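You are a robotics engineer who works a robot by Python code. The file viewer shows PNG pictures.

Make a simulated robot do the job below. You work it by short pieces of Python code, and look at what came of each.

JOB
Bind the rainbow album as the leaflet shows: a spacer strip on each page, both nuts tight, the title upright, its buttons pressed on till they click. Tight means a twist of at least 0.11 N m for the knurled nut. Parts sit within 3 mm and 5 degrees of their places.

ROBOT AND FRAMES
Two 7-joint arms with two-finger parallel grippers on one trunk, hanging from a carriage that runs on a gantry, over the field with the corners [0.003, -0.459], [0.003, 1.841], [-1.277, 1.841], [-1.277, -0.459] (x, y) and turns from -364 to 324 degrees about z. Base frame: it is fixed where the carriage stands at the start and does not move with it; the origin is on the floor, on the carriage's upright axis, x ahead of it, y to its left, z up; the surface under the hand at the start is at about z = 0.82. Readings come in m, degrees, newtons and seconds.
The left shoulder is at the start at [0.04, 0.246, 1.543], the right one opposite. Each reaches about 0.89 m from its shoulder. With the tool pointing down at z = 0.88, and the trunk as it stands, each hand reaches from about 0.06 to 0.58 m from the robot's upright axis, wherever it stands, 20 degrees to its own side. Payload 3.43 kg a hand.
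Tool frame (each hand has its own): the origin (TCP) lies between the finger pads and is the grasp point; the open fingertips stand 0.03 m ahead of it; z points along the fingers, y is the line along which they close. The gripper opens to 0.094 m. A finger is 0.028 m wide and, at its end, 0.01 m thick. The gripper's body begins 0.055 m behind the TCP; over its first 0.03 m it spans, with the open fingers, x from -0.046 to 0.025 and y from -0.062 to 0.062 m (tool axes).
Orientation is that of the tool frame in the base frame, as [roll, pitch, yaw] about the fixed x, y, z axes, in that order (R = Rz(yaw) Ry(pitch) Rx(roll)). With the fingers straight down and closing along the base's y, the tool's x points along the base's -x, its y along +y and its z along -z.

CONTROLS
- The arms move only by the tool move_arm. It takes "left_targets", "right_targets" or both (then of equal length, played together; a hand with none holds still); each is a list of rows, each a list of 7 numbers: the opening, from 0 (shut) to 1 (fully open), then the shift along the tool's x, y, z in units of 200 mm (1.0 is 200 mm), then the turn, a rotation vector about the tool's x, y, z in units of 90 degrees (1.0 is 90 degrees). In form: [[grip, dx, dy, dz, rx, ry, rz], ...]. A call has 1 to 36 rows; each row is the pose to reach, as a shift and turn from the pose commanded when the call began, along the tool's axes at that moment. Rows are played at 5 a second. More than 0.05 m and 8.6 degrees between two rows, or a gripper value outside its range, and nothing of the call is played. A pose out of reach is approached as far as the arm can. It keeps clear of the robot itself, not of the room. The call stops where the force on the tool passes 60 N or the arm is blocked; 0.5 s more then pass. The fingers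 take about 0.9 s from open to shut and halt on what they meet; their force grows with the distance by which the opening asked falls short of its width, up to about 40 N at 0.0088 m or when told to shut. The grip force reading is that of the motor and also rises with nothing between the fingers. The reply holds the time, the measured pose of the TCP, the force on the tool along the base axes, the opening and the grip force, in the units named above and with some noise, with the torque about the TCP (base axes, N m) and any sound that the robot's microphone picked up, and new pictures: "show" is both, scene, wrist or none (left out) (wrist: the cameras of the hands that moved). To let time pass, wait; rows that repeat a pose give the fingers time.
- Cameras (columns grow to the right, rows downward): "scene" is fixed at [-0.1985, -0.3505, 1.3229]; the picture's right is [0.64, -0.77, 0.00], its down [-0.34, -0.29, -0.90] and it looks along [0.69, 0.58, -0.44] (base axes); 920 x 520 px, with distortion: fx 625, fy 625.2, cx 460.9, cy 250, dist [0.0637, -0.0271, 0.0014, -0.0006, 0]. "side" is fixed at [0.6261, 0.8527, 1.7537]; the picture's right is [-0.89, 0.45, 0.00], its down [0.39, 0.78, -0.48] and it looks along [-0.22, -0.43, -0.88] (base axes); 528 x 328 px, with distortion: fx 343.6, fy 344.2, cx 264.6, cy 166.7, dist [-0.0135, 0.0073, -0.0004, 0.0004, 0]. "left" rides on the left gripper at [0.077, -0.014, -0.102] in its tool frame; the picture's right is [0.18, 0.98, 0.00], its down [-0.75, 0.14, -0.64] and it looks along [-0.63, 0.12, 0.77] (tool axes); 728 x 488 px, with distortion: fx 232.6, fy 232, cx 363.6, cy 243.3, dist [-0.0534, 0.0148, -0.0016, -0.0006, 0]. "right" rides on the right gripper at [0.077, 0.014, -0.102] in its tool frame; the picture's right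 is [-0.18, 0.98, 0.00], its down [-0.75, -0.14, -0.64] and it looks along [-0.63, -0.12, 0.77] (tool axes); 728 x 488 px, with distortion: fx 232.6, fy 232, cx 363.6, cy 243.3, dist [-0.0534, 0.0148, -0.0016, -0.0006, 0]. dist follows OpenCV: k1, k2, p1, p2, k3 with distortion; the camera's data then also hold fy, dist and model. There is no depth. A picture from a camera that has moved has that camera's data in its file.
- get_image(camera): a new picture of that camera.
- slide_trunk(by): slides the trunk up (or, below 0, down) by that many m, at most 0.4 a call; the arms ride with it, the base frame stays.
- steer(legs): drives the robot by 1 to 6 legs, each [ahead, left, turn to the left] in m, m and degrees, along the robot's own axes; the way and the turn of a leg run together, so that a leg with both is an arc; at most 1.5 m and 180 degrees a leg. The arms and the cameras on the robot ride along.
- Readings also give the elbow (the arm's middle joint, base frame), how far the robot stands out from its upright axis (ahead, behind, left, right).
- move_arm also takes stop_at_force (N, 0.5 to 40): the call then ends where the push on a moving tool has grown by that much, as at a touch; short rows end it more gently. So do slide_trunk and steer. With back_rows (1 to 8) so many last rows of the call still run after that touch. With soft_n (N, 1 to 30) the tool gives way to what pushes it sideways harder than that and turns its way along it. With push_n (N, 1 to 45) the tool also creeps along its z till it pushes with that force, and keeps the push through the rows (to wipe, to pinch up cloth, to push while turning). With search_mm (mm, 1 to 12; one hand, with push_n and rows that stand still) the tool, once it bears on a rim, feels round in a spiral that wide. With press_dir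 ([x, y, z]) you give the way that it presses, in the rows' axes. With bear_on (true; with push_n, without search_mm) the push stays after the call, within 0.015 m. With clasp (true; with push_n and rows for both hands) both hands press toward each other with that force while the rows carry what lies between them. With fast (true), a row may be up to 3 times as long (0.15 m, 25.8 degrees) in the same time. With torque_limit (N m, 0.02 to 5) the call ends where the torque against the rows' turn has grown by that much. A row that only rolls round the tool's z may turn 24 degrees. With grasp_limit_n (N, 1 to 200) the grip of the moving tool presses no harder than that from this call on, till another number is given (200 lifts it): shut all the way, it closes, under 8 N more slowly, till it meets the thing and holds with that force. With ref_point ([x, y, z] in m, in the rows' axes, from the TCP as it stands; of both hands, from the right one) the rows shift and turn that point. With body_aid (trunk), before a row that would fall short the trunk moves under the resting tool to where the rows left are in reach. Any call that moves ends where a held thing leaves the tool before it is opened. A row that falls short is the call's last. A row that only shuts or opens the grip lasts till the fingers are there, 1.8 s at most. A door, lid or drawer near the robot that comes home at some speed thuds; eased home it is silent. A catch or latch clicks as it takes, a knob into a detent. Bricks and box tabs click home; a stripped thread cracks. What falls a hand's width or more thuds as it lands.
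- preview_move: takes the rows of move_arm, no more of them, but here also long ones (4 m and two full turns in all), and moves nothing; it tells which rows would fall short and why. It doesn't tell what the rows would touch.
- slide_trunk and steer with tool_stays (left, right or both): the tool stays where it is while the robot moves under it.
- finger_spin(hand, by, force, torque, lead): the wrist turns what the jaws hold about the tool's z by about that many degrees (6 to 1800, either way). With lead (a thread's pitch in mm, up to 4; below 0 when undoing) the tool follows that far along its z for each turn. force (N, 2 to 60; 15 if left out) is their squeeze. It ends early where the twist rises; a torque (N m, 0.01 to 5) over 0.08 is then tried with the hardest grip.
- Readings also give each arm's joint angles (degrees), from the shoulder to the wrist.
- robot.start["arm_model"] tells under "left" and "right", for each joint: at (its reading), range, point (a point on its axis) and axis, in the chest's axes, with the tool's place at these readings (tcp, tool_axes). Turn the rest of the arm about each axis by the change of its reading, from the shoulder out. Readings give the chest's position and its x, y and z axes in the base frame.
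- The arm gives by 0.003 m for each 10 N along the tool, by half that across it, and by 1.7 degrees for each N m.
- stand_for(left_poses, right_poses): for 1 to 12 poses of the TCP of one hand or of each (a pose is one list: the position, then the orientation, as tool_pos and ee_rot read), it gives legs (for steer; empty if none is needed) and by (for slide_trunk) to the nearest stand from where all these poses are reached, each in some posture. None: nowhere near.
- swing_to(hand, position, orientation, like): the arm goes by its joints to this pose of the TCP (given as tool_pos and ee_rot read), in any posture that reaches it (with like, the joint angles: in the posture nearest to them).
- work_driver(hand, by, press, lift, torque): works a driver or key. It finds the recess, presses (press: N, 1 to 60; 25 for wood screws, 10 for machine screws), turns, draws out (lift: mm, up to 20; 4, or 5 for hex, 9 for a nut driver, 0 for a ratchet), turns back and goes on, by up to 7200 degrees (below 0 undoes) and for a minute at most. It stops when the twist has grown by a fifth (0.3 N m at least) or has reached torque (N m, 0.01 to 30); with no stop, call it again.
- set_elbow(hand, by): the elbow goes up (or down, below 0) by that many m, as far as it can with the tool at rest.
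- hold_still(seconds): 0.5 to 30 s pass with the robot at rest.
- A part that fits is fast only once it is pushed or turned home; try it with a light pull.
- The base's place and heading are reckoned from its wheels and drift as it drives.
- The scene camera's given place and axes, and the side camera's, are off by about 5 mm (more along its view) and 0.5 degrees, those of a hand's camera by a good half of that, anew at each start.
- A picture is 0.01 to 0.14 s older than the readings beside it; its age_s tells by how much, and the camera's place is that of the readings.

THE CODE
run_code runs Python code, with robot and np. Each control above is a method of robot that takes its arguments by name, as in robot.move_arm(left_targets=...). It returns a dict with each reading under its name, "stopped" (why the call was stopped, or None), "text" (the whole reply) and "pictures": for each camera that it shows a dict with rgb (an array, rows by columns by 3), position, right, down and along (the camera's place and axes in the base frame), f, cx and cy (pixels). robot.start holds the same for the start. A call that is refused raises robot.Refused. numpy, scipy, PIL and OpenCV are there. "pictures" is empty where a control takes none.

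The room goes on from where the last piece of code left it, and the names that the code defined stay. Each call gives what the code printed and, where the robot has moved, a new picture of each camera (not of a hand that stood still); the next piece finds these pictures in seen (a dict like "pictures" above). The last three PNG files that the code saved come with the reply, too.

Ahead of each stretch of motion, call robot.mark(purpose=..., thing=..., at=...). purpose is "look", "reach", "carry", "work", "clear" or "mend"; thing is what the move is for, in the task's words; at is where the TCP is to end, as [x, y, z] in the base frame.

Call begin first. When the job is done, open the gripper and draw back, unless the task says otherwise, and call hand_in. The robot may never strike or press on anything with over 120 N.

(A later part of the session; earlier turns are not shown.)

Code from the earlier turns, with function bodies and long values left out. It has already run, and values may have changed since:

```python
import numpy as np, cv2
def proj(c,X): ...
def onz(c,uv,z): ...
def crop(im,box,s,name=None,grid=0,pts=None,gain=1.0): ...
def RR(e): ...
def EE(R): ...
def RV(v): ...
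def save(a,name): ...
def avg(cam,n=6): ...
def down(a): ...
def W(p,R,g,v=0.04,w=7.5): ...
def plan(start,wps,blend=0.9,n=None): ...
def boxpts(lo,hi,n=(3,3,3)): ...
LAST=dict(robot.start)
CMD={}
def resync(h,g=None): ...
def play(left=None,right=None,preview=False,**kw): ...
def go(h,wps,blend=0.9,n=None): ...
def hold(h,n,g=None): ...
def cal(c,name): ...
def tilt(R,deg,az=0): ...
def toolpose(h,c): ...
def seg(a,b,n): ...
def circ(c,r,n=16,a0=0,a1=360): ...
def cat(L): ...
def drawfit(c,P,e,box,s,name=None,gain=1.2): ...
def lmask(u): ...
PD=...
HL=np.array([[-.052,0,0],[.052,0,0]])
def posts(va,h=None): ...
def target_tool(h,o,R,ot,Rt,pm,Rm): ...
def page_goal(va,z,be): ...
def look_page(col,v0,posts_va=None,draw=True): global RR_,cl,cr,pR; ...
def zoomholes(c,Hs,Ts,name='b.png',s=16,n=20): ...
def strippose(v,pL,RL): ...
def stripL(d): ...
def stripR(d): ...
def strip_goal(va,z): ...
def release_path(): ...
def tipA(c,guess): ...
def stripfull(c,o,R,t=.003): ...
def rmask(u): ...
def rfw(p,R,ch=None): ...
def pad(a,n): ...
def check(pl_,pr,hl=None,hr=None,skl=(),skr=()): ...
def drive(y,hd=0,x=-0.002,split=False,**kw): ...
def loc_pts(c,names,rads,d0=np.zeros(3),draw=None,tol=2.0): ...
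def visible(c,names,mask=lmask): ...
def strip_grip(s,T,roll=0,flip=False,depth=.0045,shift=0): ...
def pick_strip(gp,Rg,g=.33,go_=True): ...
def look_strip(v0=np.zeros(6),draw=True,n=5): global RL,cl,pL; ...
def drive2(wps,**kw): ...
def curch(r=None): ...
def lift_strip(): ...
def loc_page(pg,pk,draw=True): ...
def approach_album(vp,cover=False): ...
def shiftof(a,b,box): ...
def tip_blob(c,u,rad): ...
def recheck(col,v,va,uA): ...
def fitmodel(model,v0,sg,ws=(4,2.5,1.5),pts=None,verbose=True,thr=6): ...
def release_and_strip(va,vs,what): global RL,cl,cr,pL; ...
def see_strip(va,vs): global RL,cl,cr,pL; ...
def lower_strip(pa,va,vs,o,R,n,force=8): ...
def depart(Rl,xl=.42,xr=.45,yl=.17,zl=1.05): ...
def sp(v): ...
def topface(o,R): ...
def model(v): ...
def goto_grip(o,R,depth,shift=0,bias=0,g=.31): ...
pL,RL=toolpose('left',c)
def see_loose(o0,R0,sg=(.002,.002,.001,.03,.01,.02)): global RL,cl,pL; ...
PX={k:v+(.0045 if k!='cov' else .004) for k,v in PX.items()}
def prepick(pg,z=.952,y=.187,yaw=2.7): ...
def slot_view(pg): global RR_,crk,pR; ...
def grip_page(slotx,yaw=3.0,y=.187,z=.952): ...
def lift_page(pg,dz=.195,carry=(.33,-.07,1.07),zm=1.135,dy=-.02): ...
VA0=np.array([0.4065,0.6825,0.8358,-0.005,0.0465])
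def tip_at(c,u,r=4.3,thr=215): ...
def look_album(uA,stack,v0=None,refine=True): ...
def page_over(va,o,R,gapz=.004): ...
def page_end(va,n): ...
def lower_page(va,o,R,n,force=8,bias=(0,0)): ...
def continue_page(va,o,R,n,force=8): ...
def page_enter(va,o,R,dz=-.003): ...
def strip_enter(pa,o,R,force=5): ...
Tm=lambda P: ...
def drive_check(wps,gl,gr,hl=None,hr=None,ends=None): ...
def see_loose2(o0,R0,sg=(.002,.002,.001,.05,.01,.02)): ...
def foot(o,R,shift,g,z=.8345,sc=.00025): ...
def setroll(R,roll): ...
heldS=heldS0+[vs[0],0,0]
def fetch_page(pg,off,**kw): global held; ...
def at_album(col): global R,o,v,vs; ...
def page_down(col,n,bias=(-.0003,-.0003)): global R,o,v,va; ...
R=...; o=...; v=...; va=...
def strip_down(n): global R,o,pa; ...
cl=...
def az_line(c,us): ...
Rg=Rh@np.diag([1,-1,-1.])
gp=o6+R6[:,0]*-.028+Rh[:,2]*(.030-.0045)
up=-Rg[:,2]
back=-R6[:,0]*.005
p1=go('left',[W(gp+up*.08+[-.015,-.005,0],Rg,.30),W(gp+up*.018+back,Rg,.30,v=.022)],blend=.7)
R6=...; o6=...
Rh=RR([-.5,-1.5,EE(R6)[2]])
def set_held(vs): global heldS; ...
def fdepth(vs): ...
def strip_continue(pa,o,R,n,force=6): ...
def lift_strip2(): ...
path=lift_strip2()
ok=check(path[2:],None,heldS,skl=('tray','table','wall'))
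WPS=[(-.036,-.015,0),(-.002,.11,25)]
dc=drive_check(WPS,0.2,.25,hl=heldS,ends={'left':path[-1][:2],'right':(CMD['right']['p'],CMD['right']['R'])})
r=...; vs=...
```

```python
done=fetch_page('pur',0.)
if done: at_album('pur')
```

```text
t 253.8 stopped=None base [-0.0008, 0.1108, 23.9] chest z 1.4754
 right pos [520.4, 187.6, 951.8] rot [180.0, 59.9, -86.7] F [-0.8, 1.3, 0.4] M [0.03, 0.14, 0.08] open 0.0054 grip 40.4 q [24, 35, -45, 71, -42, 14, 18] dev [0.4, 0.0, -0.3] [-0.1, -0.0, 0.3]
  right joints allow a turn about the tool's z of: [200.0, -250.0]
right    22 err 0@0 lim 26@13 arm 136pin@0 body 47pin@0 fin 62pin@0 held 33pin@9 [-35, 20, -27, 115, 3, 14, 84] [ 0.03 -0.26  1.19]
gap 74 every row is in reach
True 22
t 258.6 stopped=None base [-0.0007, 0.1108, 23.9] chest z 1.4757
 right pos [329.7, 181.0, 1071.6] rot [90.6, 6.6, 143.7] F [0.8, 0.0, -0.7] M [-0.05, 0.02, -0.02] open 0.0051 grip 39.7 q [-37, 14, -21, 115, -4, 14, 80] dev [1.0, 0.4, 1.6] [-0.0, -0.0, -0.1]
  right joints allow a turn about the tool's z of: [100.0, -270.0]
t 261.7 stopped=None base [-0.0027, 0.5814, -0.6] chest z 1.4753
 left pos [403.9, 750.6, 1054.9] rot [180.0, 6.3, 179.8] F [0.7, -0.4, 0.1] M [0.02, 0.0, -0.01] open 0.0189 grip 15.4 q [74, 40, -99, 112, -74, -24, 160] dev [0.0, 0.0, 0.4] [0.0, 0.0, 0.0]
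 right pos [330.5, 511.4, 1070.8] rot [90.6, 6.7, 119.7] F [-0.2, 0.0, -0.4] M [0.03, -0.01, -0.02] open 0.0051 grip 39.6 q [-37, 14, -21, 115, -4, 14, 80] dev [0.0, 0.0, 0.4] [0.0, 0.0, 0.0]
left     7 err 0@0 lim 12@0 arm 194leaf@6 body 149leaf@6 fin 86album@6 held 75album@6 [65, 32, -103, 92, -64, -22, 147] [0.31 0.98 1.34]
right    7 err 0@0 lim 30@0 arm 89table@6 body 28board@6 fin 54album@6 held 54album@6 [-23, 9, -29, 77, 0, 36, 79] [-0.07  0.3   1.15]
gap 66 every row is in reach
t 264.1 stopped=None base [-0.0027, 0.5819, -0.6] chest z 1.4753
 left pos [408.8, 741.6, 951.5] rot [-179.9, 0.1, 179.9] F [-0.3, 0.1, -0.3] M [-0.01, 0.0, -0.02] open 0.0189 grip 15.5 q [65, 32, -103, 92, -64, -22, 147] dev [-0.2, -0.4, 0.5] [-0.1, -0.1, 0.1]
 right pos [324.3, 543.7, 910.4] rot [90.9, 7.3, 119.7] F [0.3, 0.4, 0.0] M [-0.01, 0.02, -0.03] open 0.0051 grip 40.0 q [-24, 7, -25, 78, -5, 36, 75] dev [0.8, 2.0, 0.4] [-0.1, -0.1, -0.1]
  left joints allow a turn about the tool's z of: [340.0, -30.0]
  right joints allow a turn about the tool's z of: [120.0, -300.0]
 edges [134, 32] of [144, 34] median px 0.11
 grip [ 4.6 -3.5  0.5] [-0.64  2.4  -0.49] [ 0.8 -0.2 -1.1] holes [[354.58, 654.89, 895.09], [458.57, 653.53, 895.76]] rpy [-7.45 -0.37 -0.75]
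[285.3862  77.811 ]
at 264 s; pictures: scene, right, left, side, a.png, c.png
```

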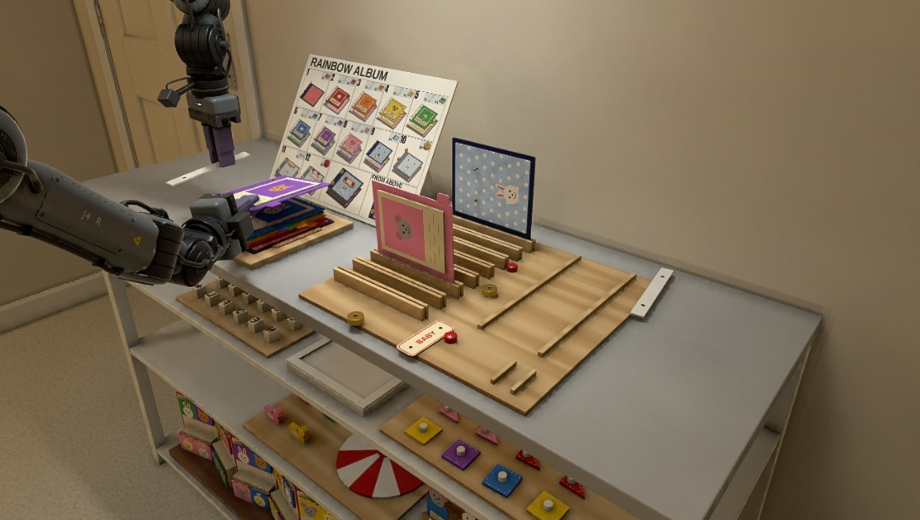

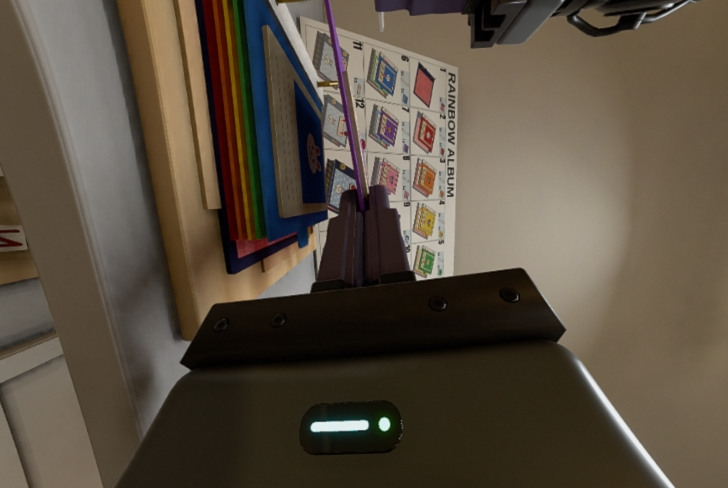

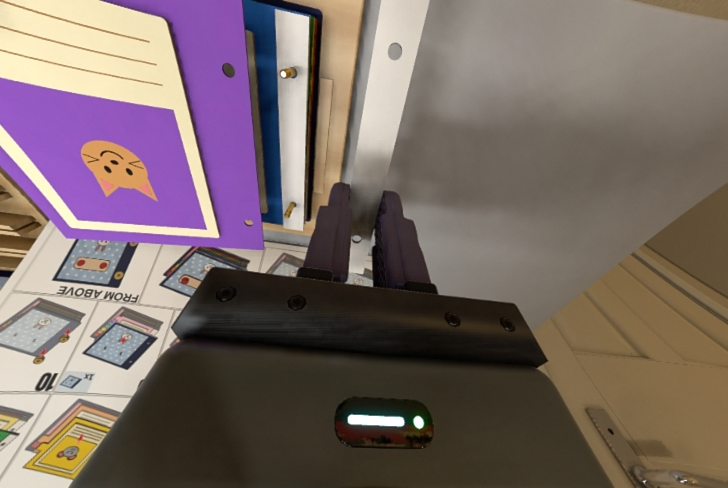

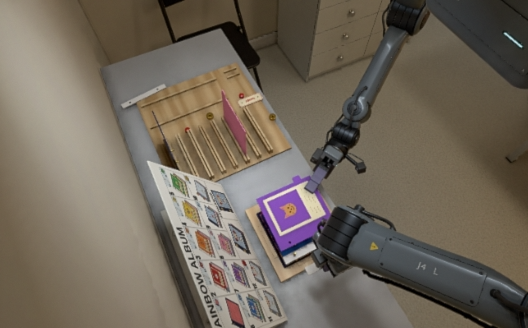

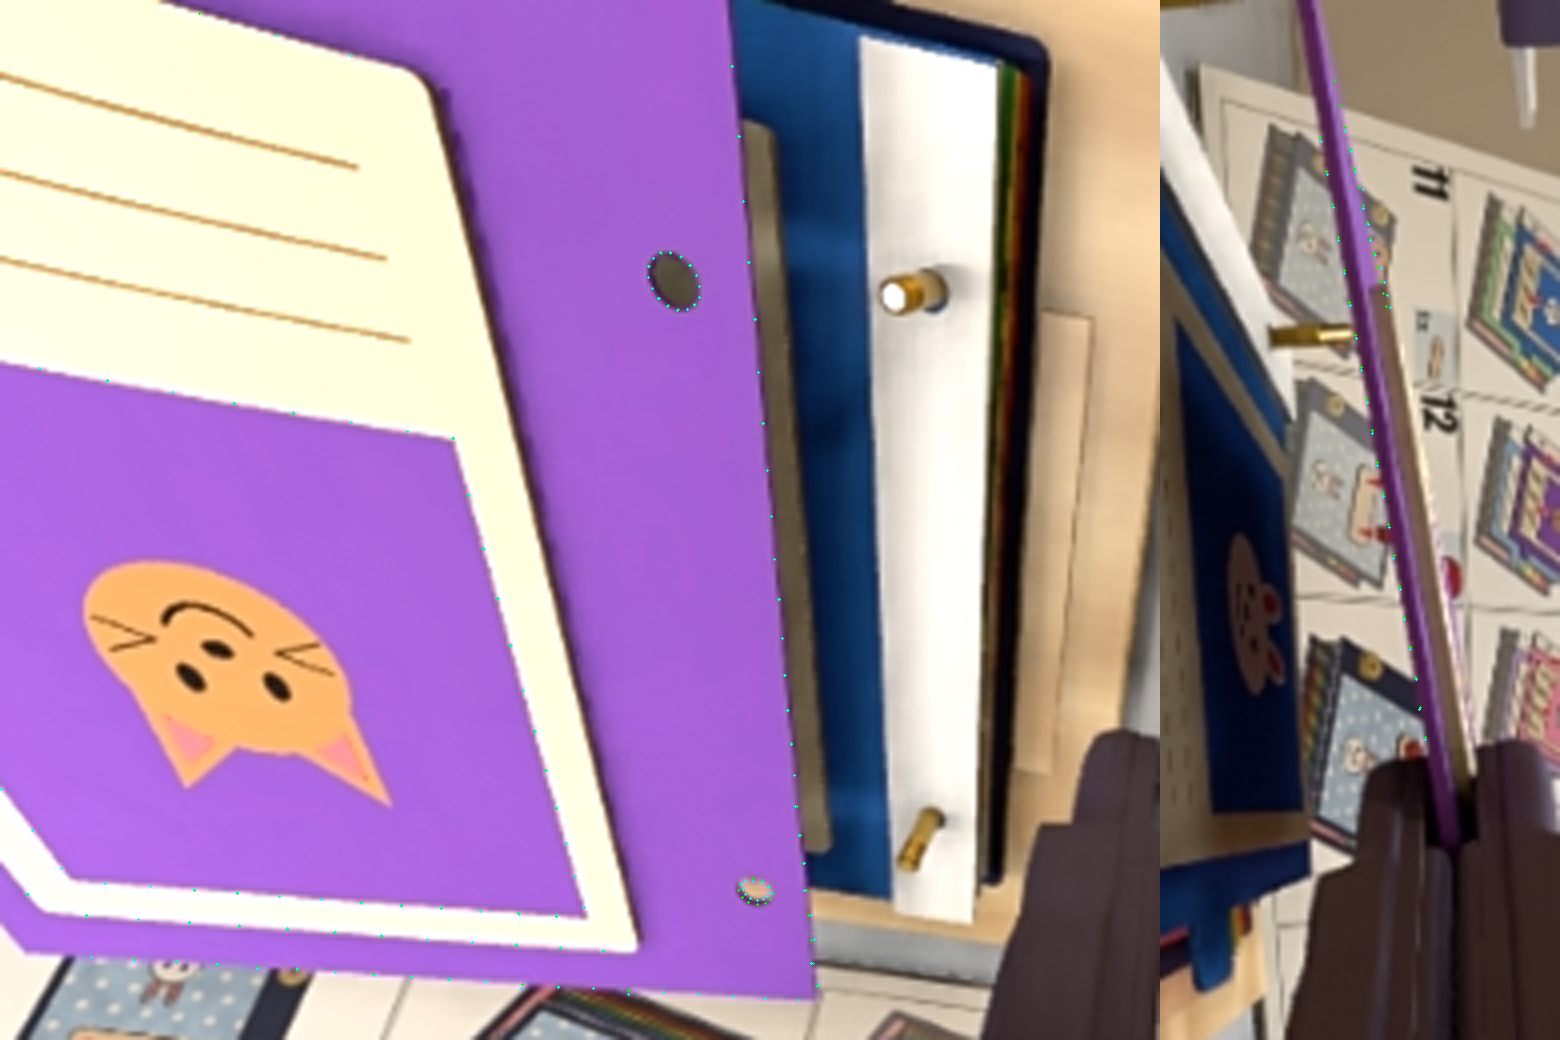

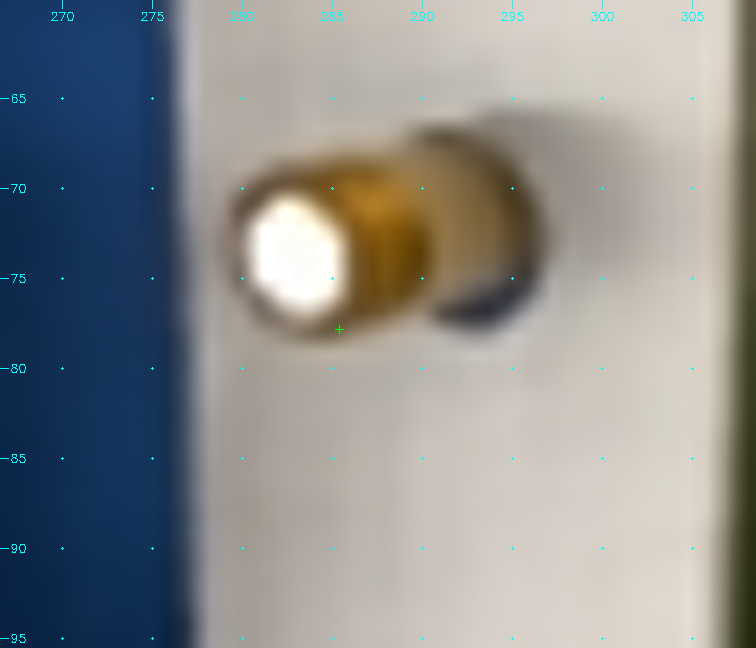

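```python
va=look_album((283.0,73.6),.026,refine=False)
assert abs(np.degrees(va[3]))<1.2 and np.linalg.norm(va[:2]-VA0[:2])<.005
page_over(va,o,R)
v,o,R,va,err=recheck('pur',v,va,None); print(err)
```

```text
edges [27] of [32] median px 0.26
 tip [283.   73.6] r 0.0 posts [[352.7, 681.18, 881.6], [456.7, 681.2, 881.6]] yaw 0.01
t 265.4 stopped=None base [-0.0027, 0.5819, -0.6] chest z 1.4753
 right pos [322.7, 568.7, 900.8] rot [91.1, 6.7, 120.6] F [0.3, -0.5, 0.0] M [-0.02, 0.01, -0.01] open 0.0051 grip 39.9 q [-22, 4, -27, 73, -5, 37, 74] dev [-0.5, 1.2, 1.0] [-0.1, -0.0, 0.0]
  right joints allow a turn about the tool's z of: [110.0, -310.0]
 edges [142, 32] of [144, 34] median px 0.11
 grip [ 3.9 -2.2  0.2] [-0.64  2.56 -0.6 ] [ 0.9 -0.3 -1.1] holes [[352.57, 680.9, 885.46], [456.57, 681.23, 885.13]] rpy [-7.01  0.18  0.18]
 holes - posts [[0.09, -0.09, 3.96], [0.09, 0.23, 3.65]]
0.0002318443709175
at 265 s; pictures: scene, right, side, a.png, b.png
```

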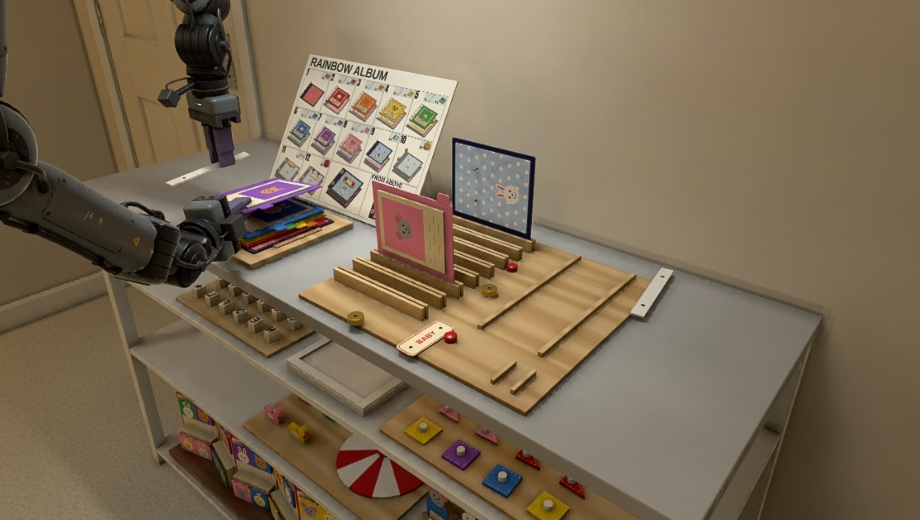

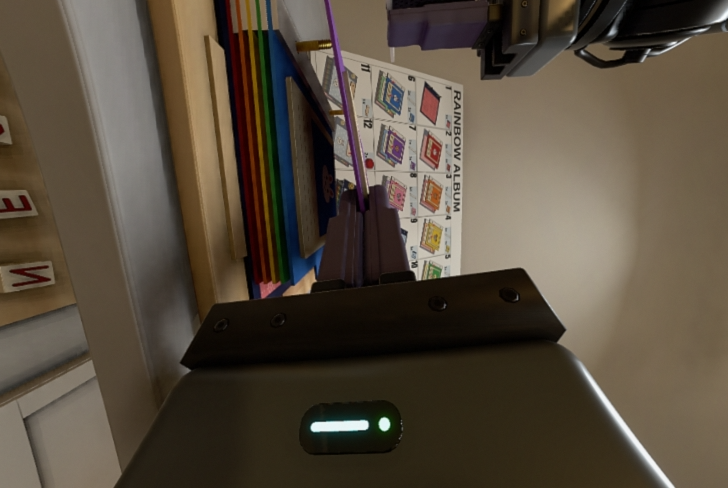

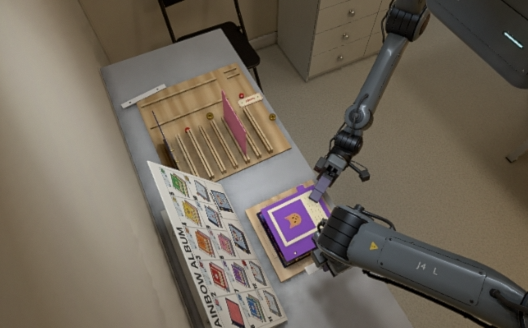

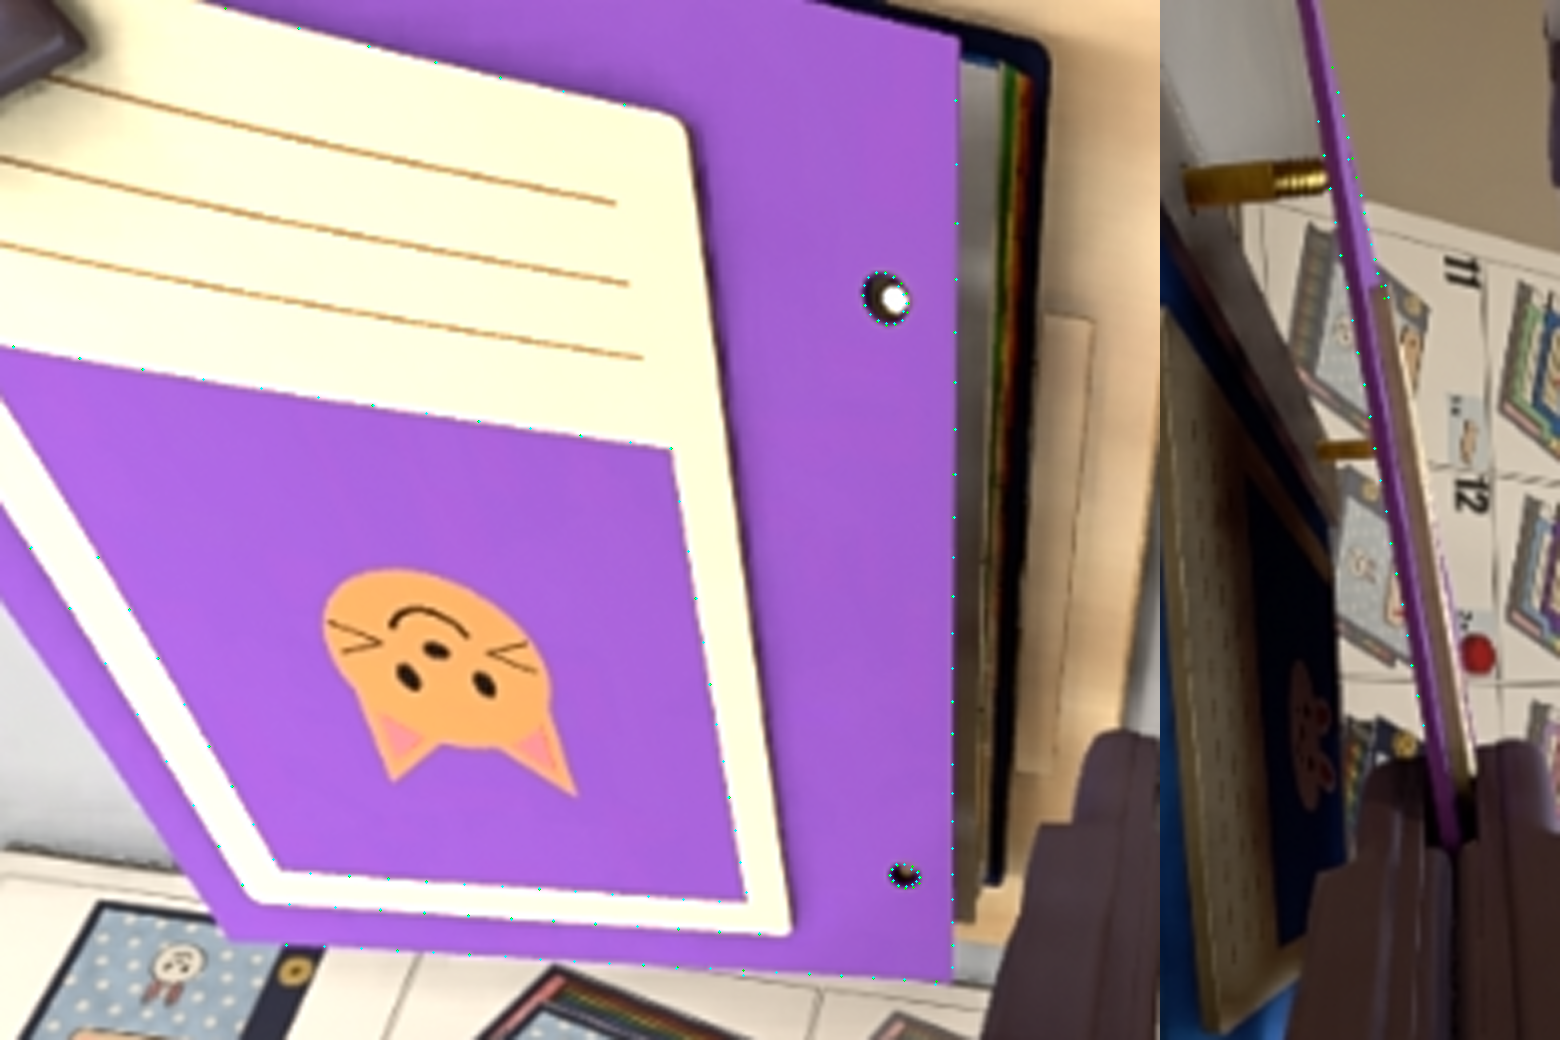

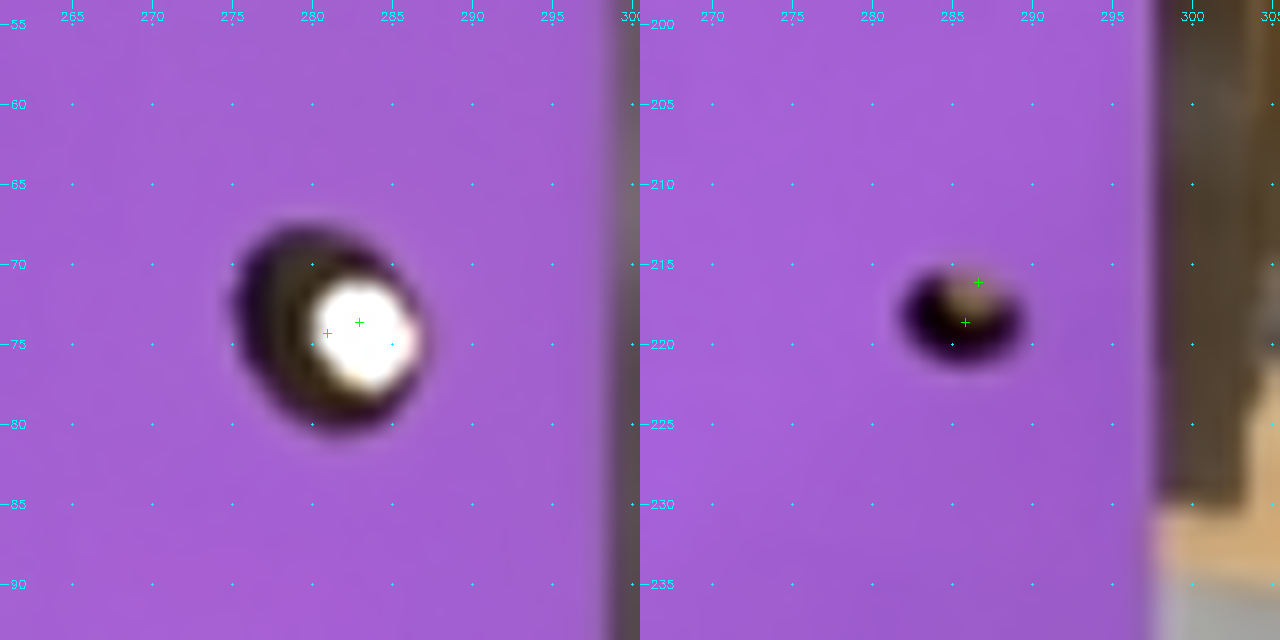

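```python
def tip_white(c,u,r=5.):
    s=8;n=9;x0,y0=int(round(u[0]))-n,int(round(u[1]))-n
    w=cv2.resize(c['rgb'][y0:y0+2*n+1,x0:x0+2*n+1].astype(np.float32),None,fx=s,fy=s,interpolation=cv2.INTER_CUBIC)
    yy,xx=np.mgrid[:w.shape[0],:w.shape[1]]; U=x0+(xx+.5)/s-.5; V=y0+(yy+.5)/s-.5; b=np.array(u,float)
    for _ in range(3):
        m=(np.hypot(U-b[0],V-b[1])<r)&(w.min(2)>185)
        if m.sum()<200: return None,0
        b=np.array([U[m].mean(),V[m].mean()])
    return b,np.sqrt(m.sum()/s/s/np.pi)
def retip():
    global va
    u=proj(cl,posts(va)[0])[0]; b,rr=tip_white(cl,u)
    if b is not None and 2.2<rr<3.6 and np.linalg.norm(b-u)<3:
        d=onz(cl,b,va[2]+va[4])[0]-posts(va)[0]; va=va+np.r_[d[:2],0,0,0]; print(' tip now',np.round(b,1),'r %.1f'%rr,np.round(d*1000,2))
    else: print(' tip not refound',b,rr)
    e=(HL@R.T+o-posts(va))[:,:2]; print(' holes - posts',np.round(e*1000,2).tolist()); return np.abs(e).max()
def page_down(col,n,bias=(0,0)):
    global v,o,R,va
    retip(); r=page_enter(va+np.r_[bias,0,0,0],o,R)
    if r['stopped']: resync('right')
    v,o,R,va,err=recheck(col,v,va,None); err=retip()
    if r['stopped'] or err>.0014: return None
    r=continue_page(va,o,R,n)
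    if r['stopped']: resync('right'); v,o,R,va,err=recheck(col,v,va,None); return None
    return r
r=page_down('pur',5)
if r is not None:
    vs=look_strip(vs,draw=False); vs[3]*=.3; r=release_and_strip(va,vs,'purple page'); pa,o,R=see_strip(va,vs)
```

```text
tip now [283.3  74.3] r 2.8 [0.3  0.18 0.  ]
 holes - posts [[-0.21, -0.27], [-0.22, 0.05]]
t 266.6 stopped=None base [-0.0027, 0.5819, -0.6] chest z 1.4753
 right pos [323.9, 567.4, 893.0] rot [90.9, 6.7, 120.5] F [0.1, 0.4, 0.7] M [0.03, 0.02, -0.01] open 0.0051 grip 40.6 q [-21, 4, -27, 71, -5, 38, 74] dev [0.9, -0.4, 0.3] [-0.0, -0.0, 0.1]
  right joints allow a turn about the tool's z of: [120.0, -310.0]
 edges [143, 33] of [144, 34] median px 0.09
 grip [ 3.7 -2.4 -0.6] [-0.56  2.63 -0.6 ] [ 0.5 -0.2 -2. ] holes [[353.29, 680.55, 878.84], [457.29, 680.33, 878.9]] rpy [-6.84 -0.03 -0.12]
 holes - posts [[0.4, -0.49, -2.66], [0.4, -0.73, -2.62]]
 tip now [283.5  74.2] r 2.7 [-0.11  0.15  0.  ]
 holes - posts [[0.52, -0.64], [0.52, -0.88]]
5 [0.3228 0.5688 0.8835] 8.177566035001961
t 268.0 stopped=None base [-0.0027, 0.5819, -0.6] chest z 1.4753
 right pos [321.2, 569.8, 886.5] rot [91.4, 7.7, 120.4] F [-0.9, 0.0, -0.4] M [-0.04, 0.05, 0.01] open 0.0051 grip 39.9 q [-20, 3, -27, 69, -5, 39, 73] dev [-1.6, 1.0, 3.0] [0.2, -0.1, -0.2]
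  right joints allow a turn about the tool's z of: [120.0, -310.0]
 edges [54] of [69] median px 0.10
 strip in hand [26.5 -0.6  3.5] [-2.35 -6.06  0.16]
90 every row is in reach
t 271.1 stopped=None base [-0.0027, 0.5819, -0.6] chest z 1.4753
 left pos [434.8, 682.6, 914.9] rot [-179.6, -6.0, 179.9] F [0.2, 0.6, 0.3] M [-0.01, 0.03, 0.01] open 0.0189 grip 15.6 q [62, 17, -102, 71, -66, -14, 143] dev [1.0, -0.6, -0.2] [0.0, -0.2, -0.1]
 right pos [267.0, 561.3, 880.9] rot [91.6, 7.8, 120.4] F [0.5, 0.0, 0.6] M [0.01, 0.0, -0.02] open 0.0151 grip 0.1 q [-27, 5, -28, 71, -4, 42, 71] dev [-0.8, 0.5, -0.6] [0.0, 0.0, -0.2]
  left joints allow a turn about the tool's z of: [340.0, -40.0]
  right joints allow a turn about the tool's z of: [130.0, -310.0]
 tip [393.1  54.2] post A [353.14 684.48 881.51] expected [352.78 681.19 881.51] holes [[352.92, 683.96, 889.86], [456.92, 683.6, 889.87]] yaw -0.20 vs 0.01
at 271 s; pictures: scene, right, left, side, a.png, b.png
```

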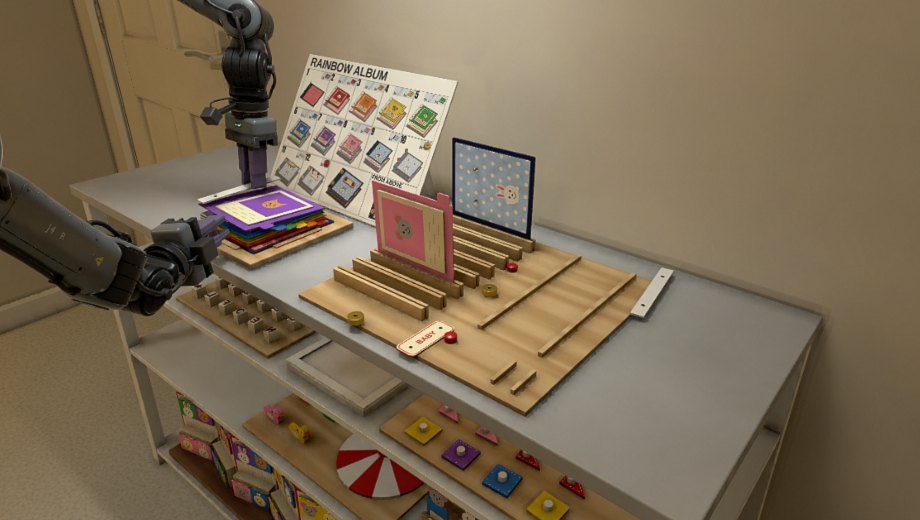

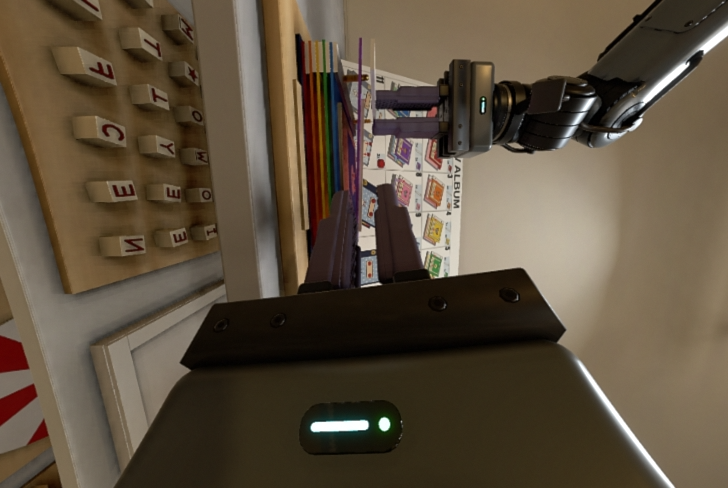

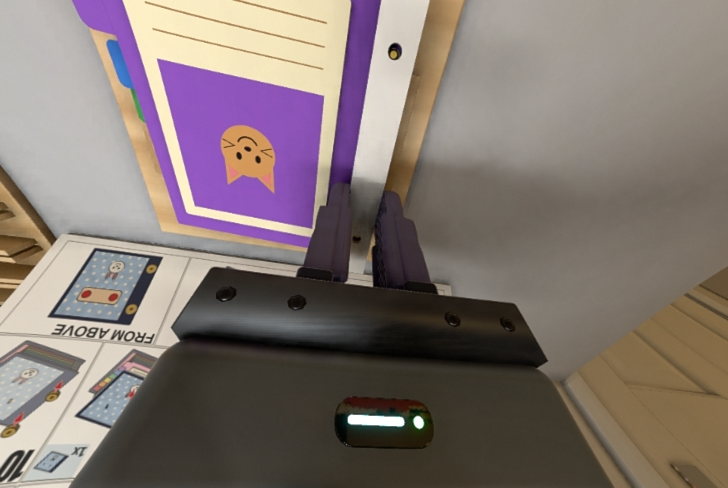

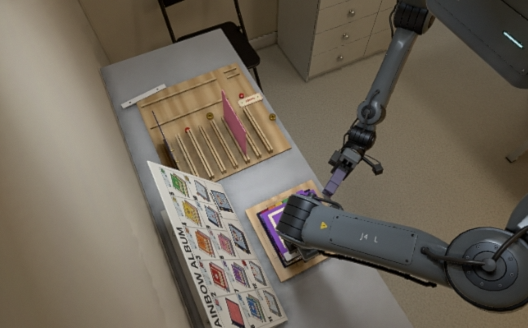

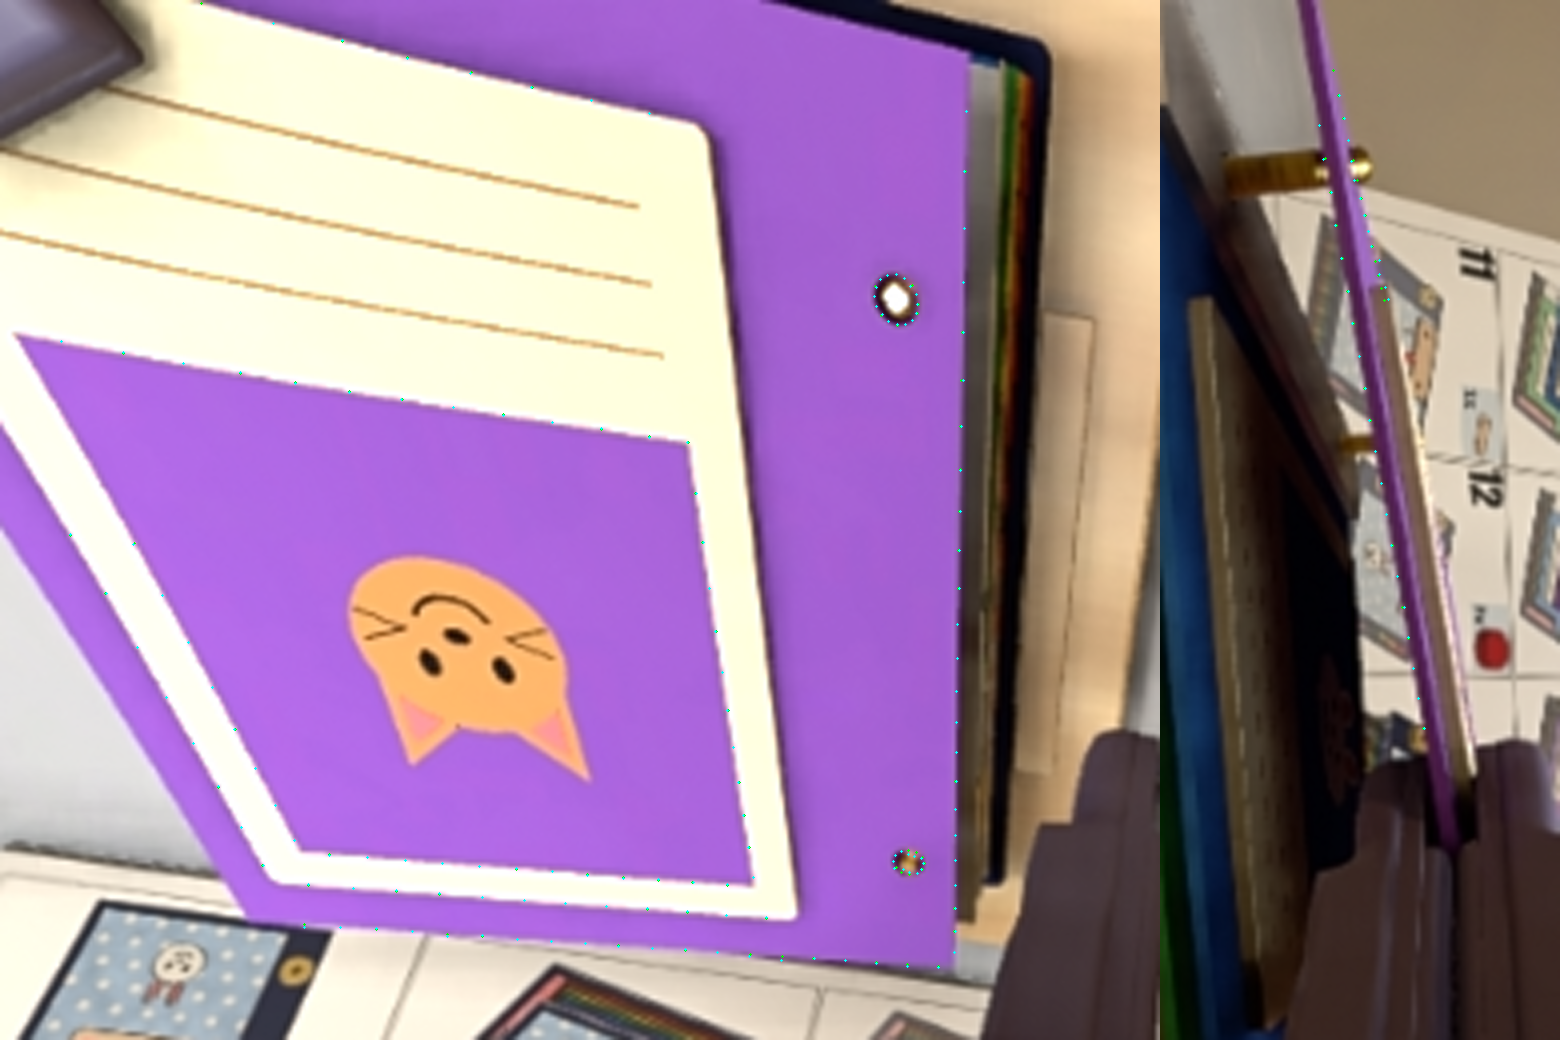

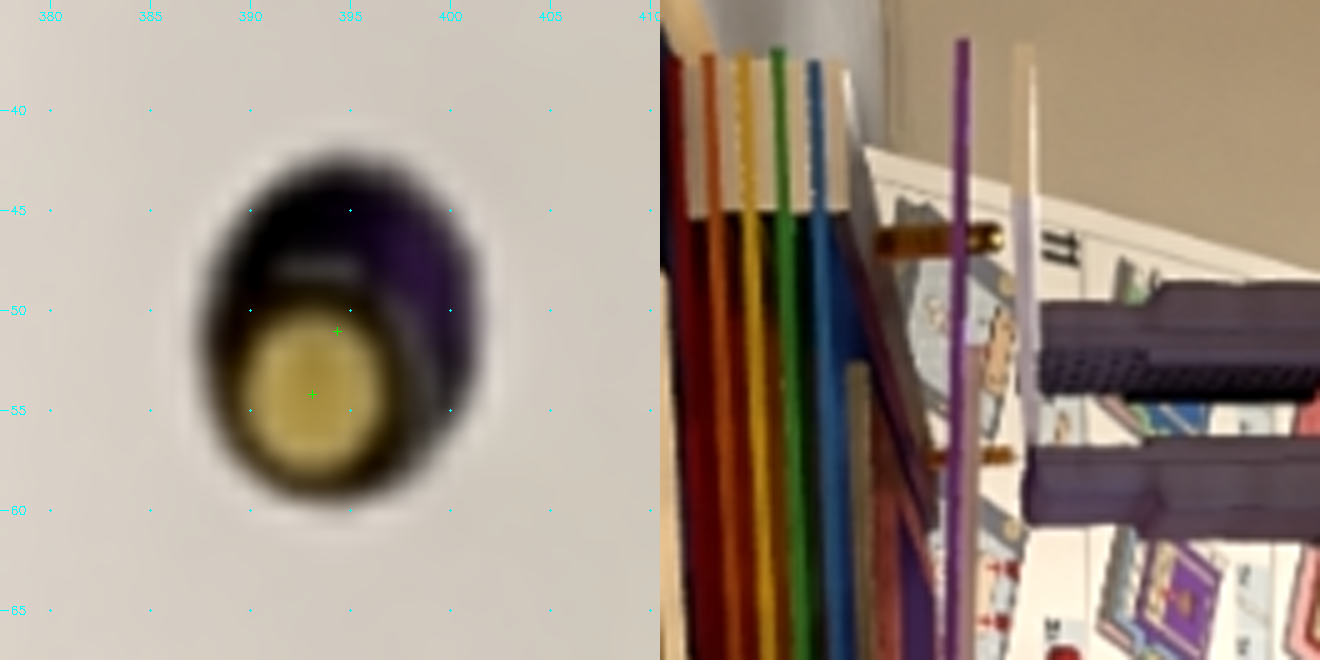

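```python
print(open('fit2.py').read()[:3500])
S={k:avg(k,8) for k in ['left','right']}; cl=cal(S['left'],'left'); cr=cal(S['right'],'right'); pL,RL=toolpose('left',S['left']); pR,RR_=toolpose('right',S['right'])
save(crop(cl['rgb'],(50,0,480,290),3,gain=1.1),'a.png')
save(crop(cr['rgb'],(295,30,395,240),6,gain=1.8),'b.png')
```

```text
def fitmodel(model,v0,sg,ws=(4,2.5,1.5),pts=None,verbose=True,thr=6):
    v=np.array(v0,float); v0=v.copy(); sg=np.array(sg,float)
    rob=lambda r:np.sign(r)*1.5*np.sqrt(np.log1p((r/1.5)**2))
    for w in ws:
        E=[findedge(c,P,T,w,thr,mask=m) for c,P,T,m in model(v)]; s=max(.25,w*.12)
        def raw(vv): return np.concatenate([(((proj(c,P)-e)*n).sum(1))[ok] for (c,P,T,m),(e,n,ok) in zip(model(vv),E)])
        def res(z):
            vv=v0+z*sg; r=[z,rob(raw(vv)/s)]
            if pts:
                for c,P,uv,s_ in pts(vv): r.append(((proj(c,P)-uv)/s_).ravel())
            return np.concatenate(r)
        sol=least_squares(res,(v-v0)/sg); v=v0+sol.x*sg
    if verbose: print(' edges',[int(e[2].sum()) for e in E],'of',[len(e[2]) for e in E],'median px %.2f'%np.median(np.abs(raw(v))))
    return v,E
at 271 s; pictures: a.png, b.png
```

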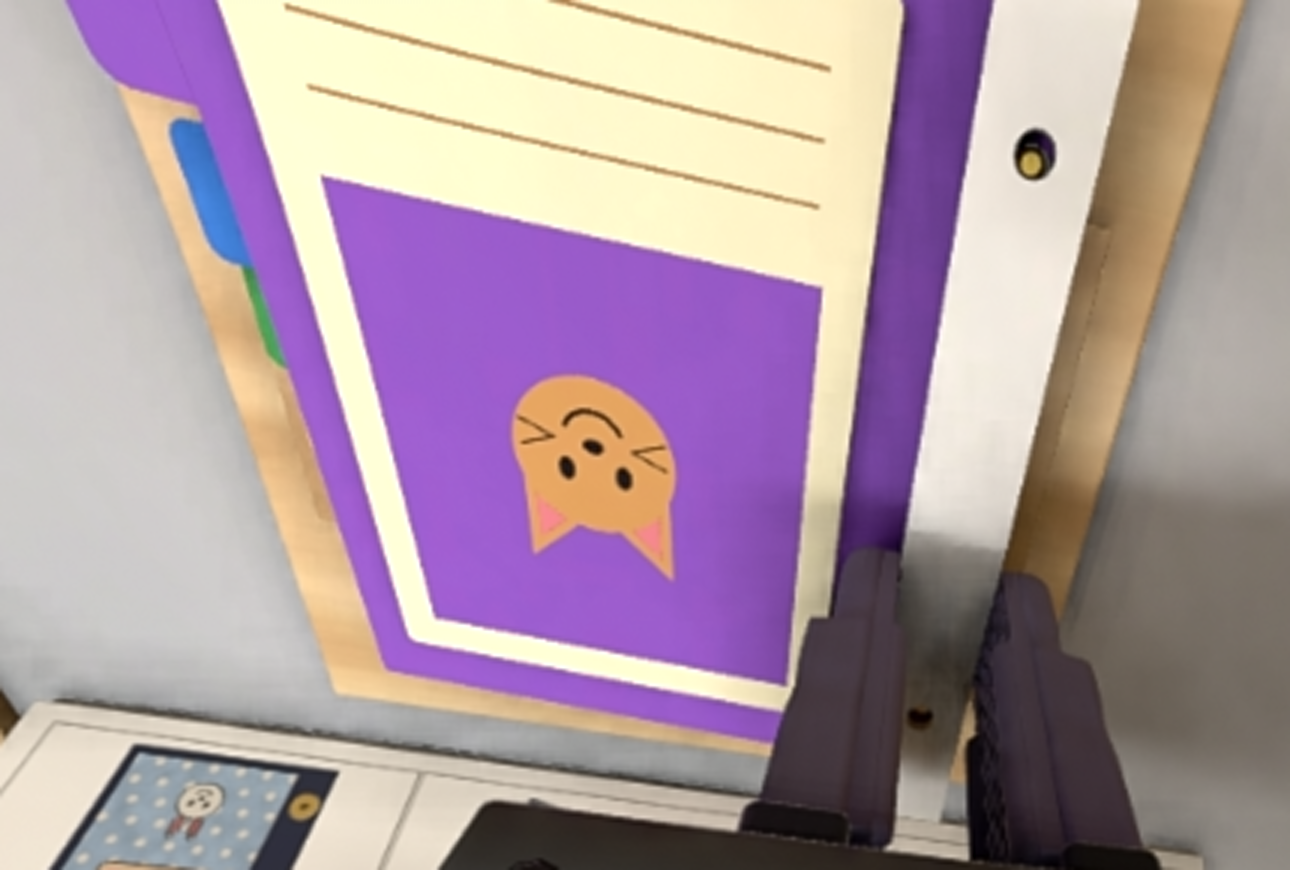

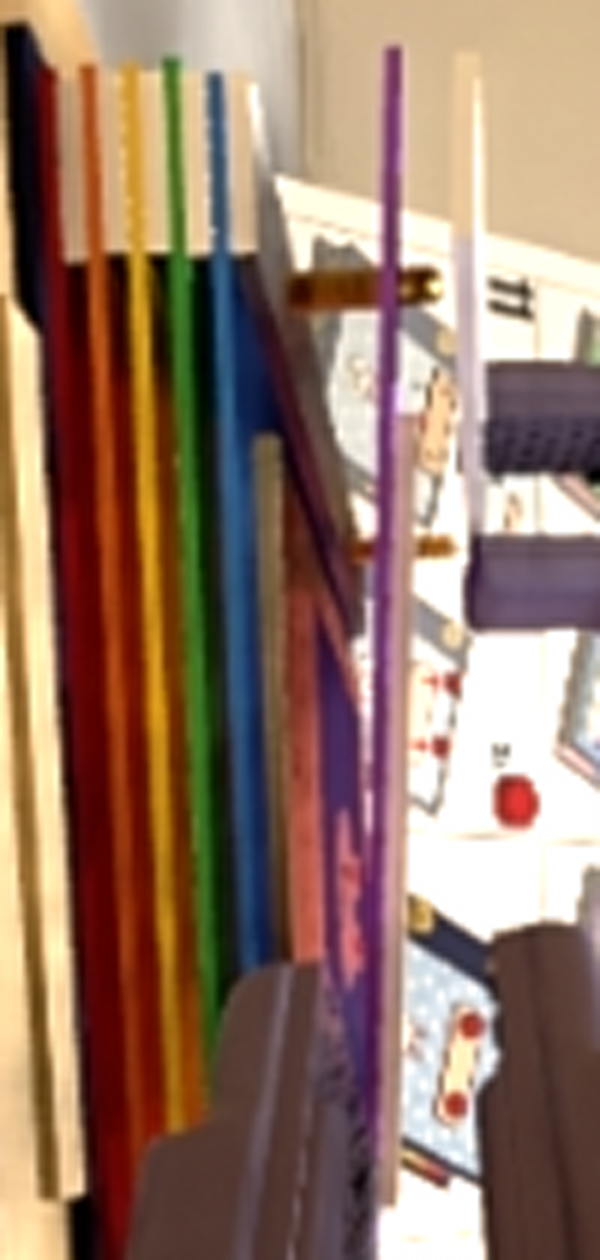

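```python
d=PD; tp=d['tp']
Lm=cat([seg([d['qx0'],d['qy0'],tp],[d['qx0'],d['qy1'],tp],14),seg([d['qx1'],d['qy0'],tp],[d['qx1'],d['qy1'],tp],14),seg([d['qx0'],d['qy0'],tp],[d['qx1'],d['qy0'],tp],14),seg([d['qx0'],d['qy1'],tp],[d['qx1'],d['qy1'],tp],14),
        seg([d['hw'],-.03,0],[d['hw'],-.135,0],12),seg([-.06,d['py0'],tp],[.03,d['py0'],tp],10),seg([-.04,d['py1'],tp],[.06,d['py1'],tp],10),seg([d['px1'],-.035,tp],[d['px1'],-.12,tp],10)])
def pp(v): return v[:3],RR(np.degrees(v[3:6]))
def modelp(v):
    o_,R_=pp(v); return [(cl,Lm[0]@R_.T+o_,Lm[1]@R_.T,lmask)]
v0=np.array([.4052,.6845,.876,np.radians(4.5),0,0])
vp_,E=fitmodel(modelp,v0,[.003,.003,.003,.03,.01,.02],ws=(6,4,2.5,1.5,1.2))
op,Rp=pp(vp_); Hp=HL@Rp.T+op; print(np.round(Hp*1000,2),np.round(np.degrees(vp_[3:]),2))
drawfit(cl,modelp(vp_)[0][1],E[0],(50,0,480,290),3,'a.png')
pa,o,R=see_strip(va,vs)
u=proj(cl,circ(Hp[0],.00325,24)[0]); u2=proj(cl,circ(np.r_[pa[:2],.8745],.0025,16)[0])
save(crop(cl['rgb'],(380,36,410,66),24,pts=np.vstack([u]),grid=5,gain=2.2),'c.png')
```

```text
edges [82] of [98] median px 0.10
[[353.3  685.16 877.42]
 [457.12 683.27 871.47]] [ 3.    3.28 -1.04]
 tip [393.1  54.2] post A [353.14 684.48 881.51] expected [352.78 681.19 881.51] holes [[352.92, 683.96, 889.86], [456.92, 683.6, 889.87]] yaw -0.20 vs 0.01
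at 271 s; pictures: a.png, b.png, c.png
```

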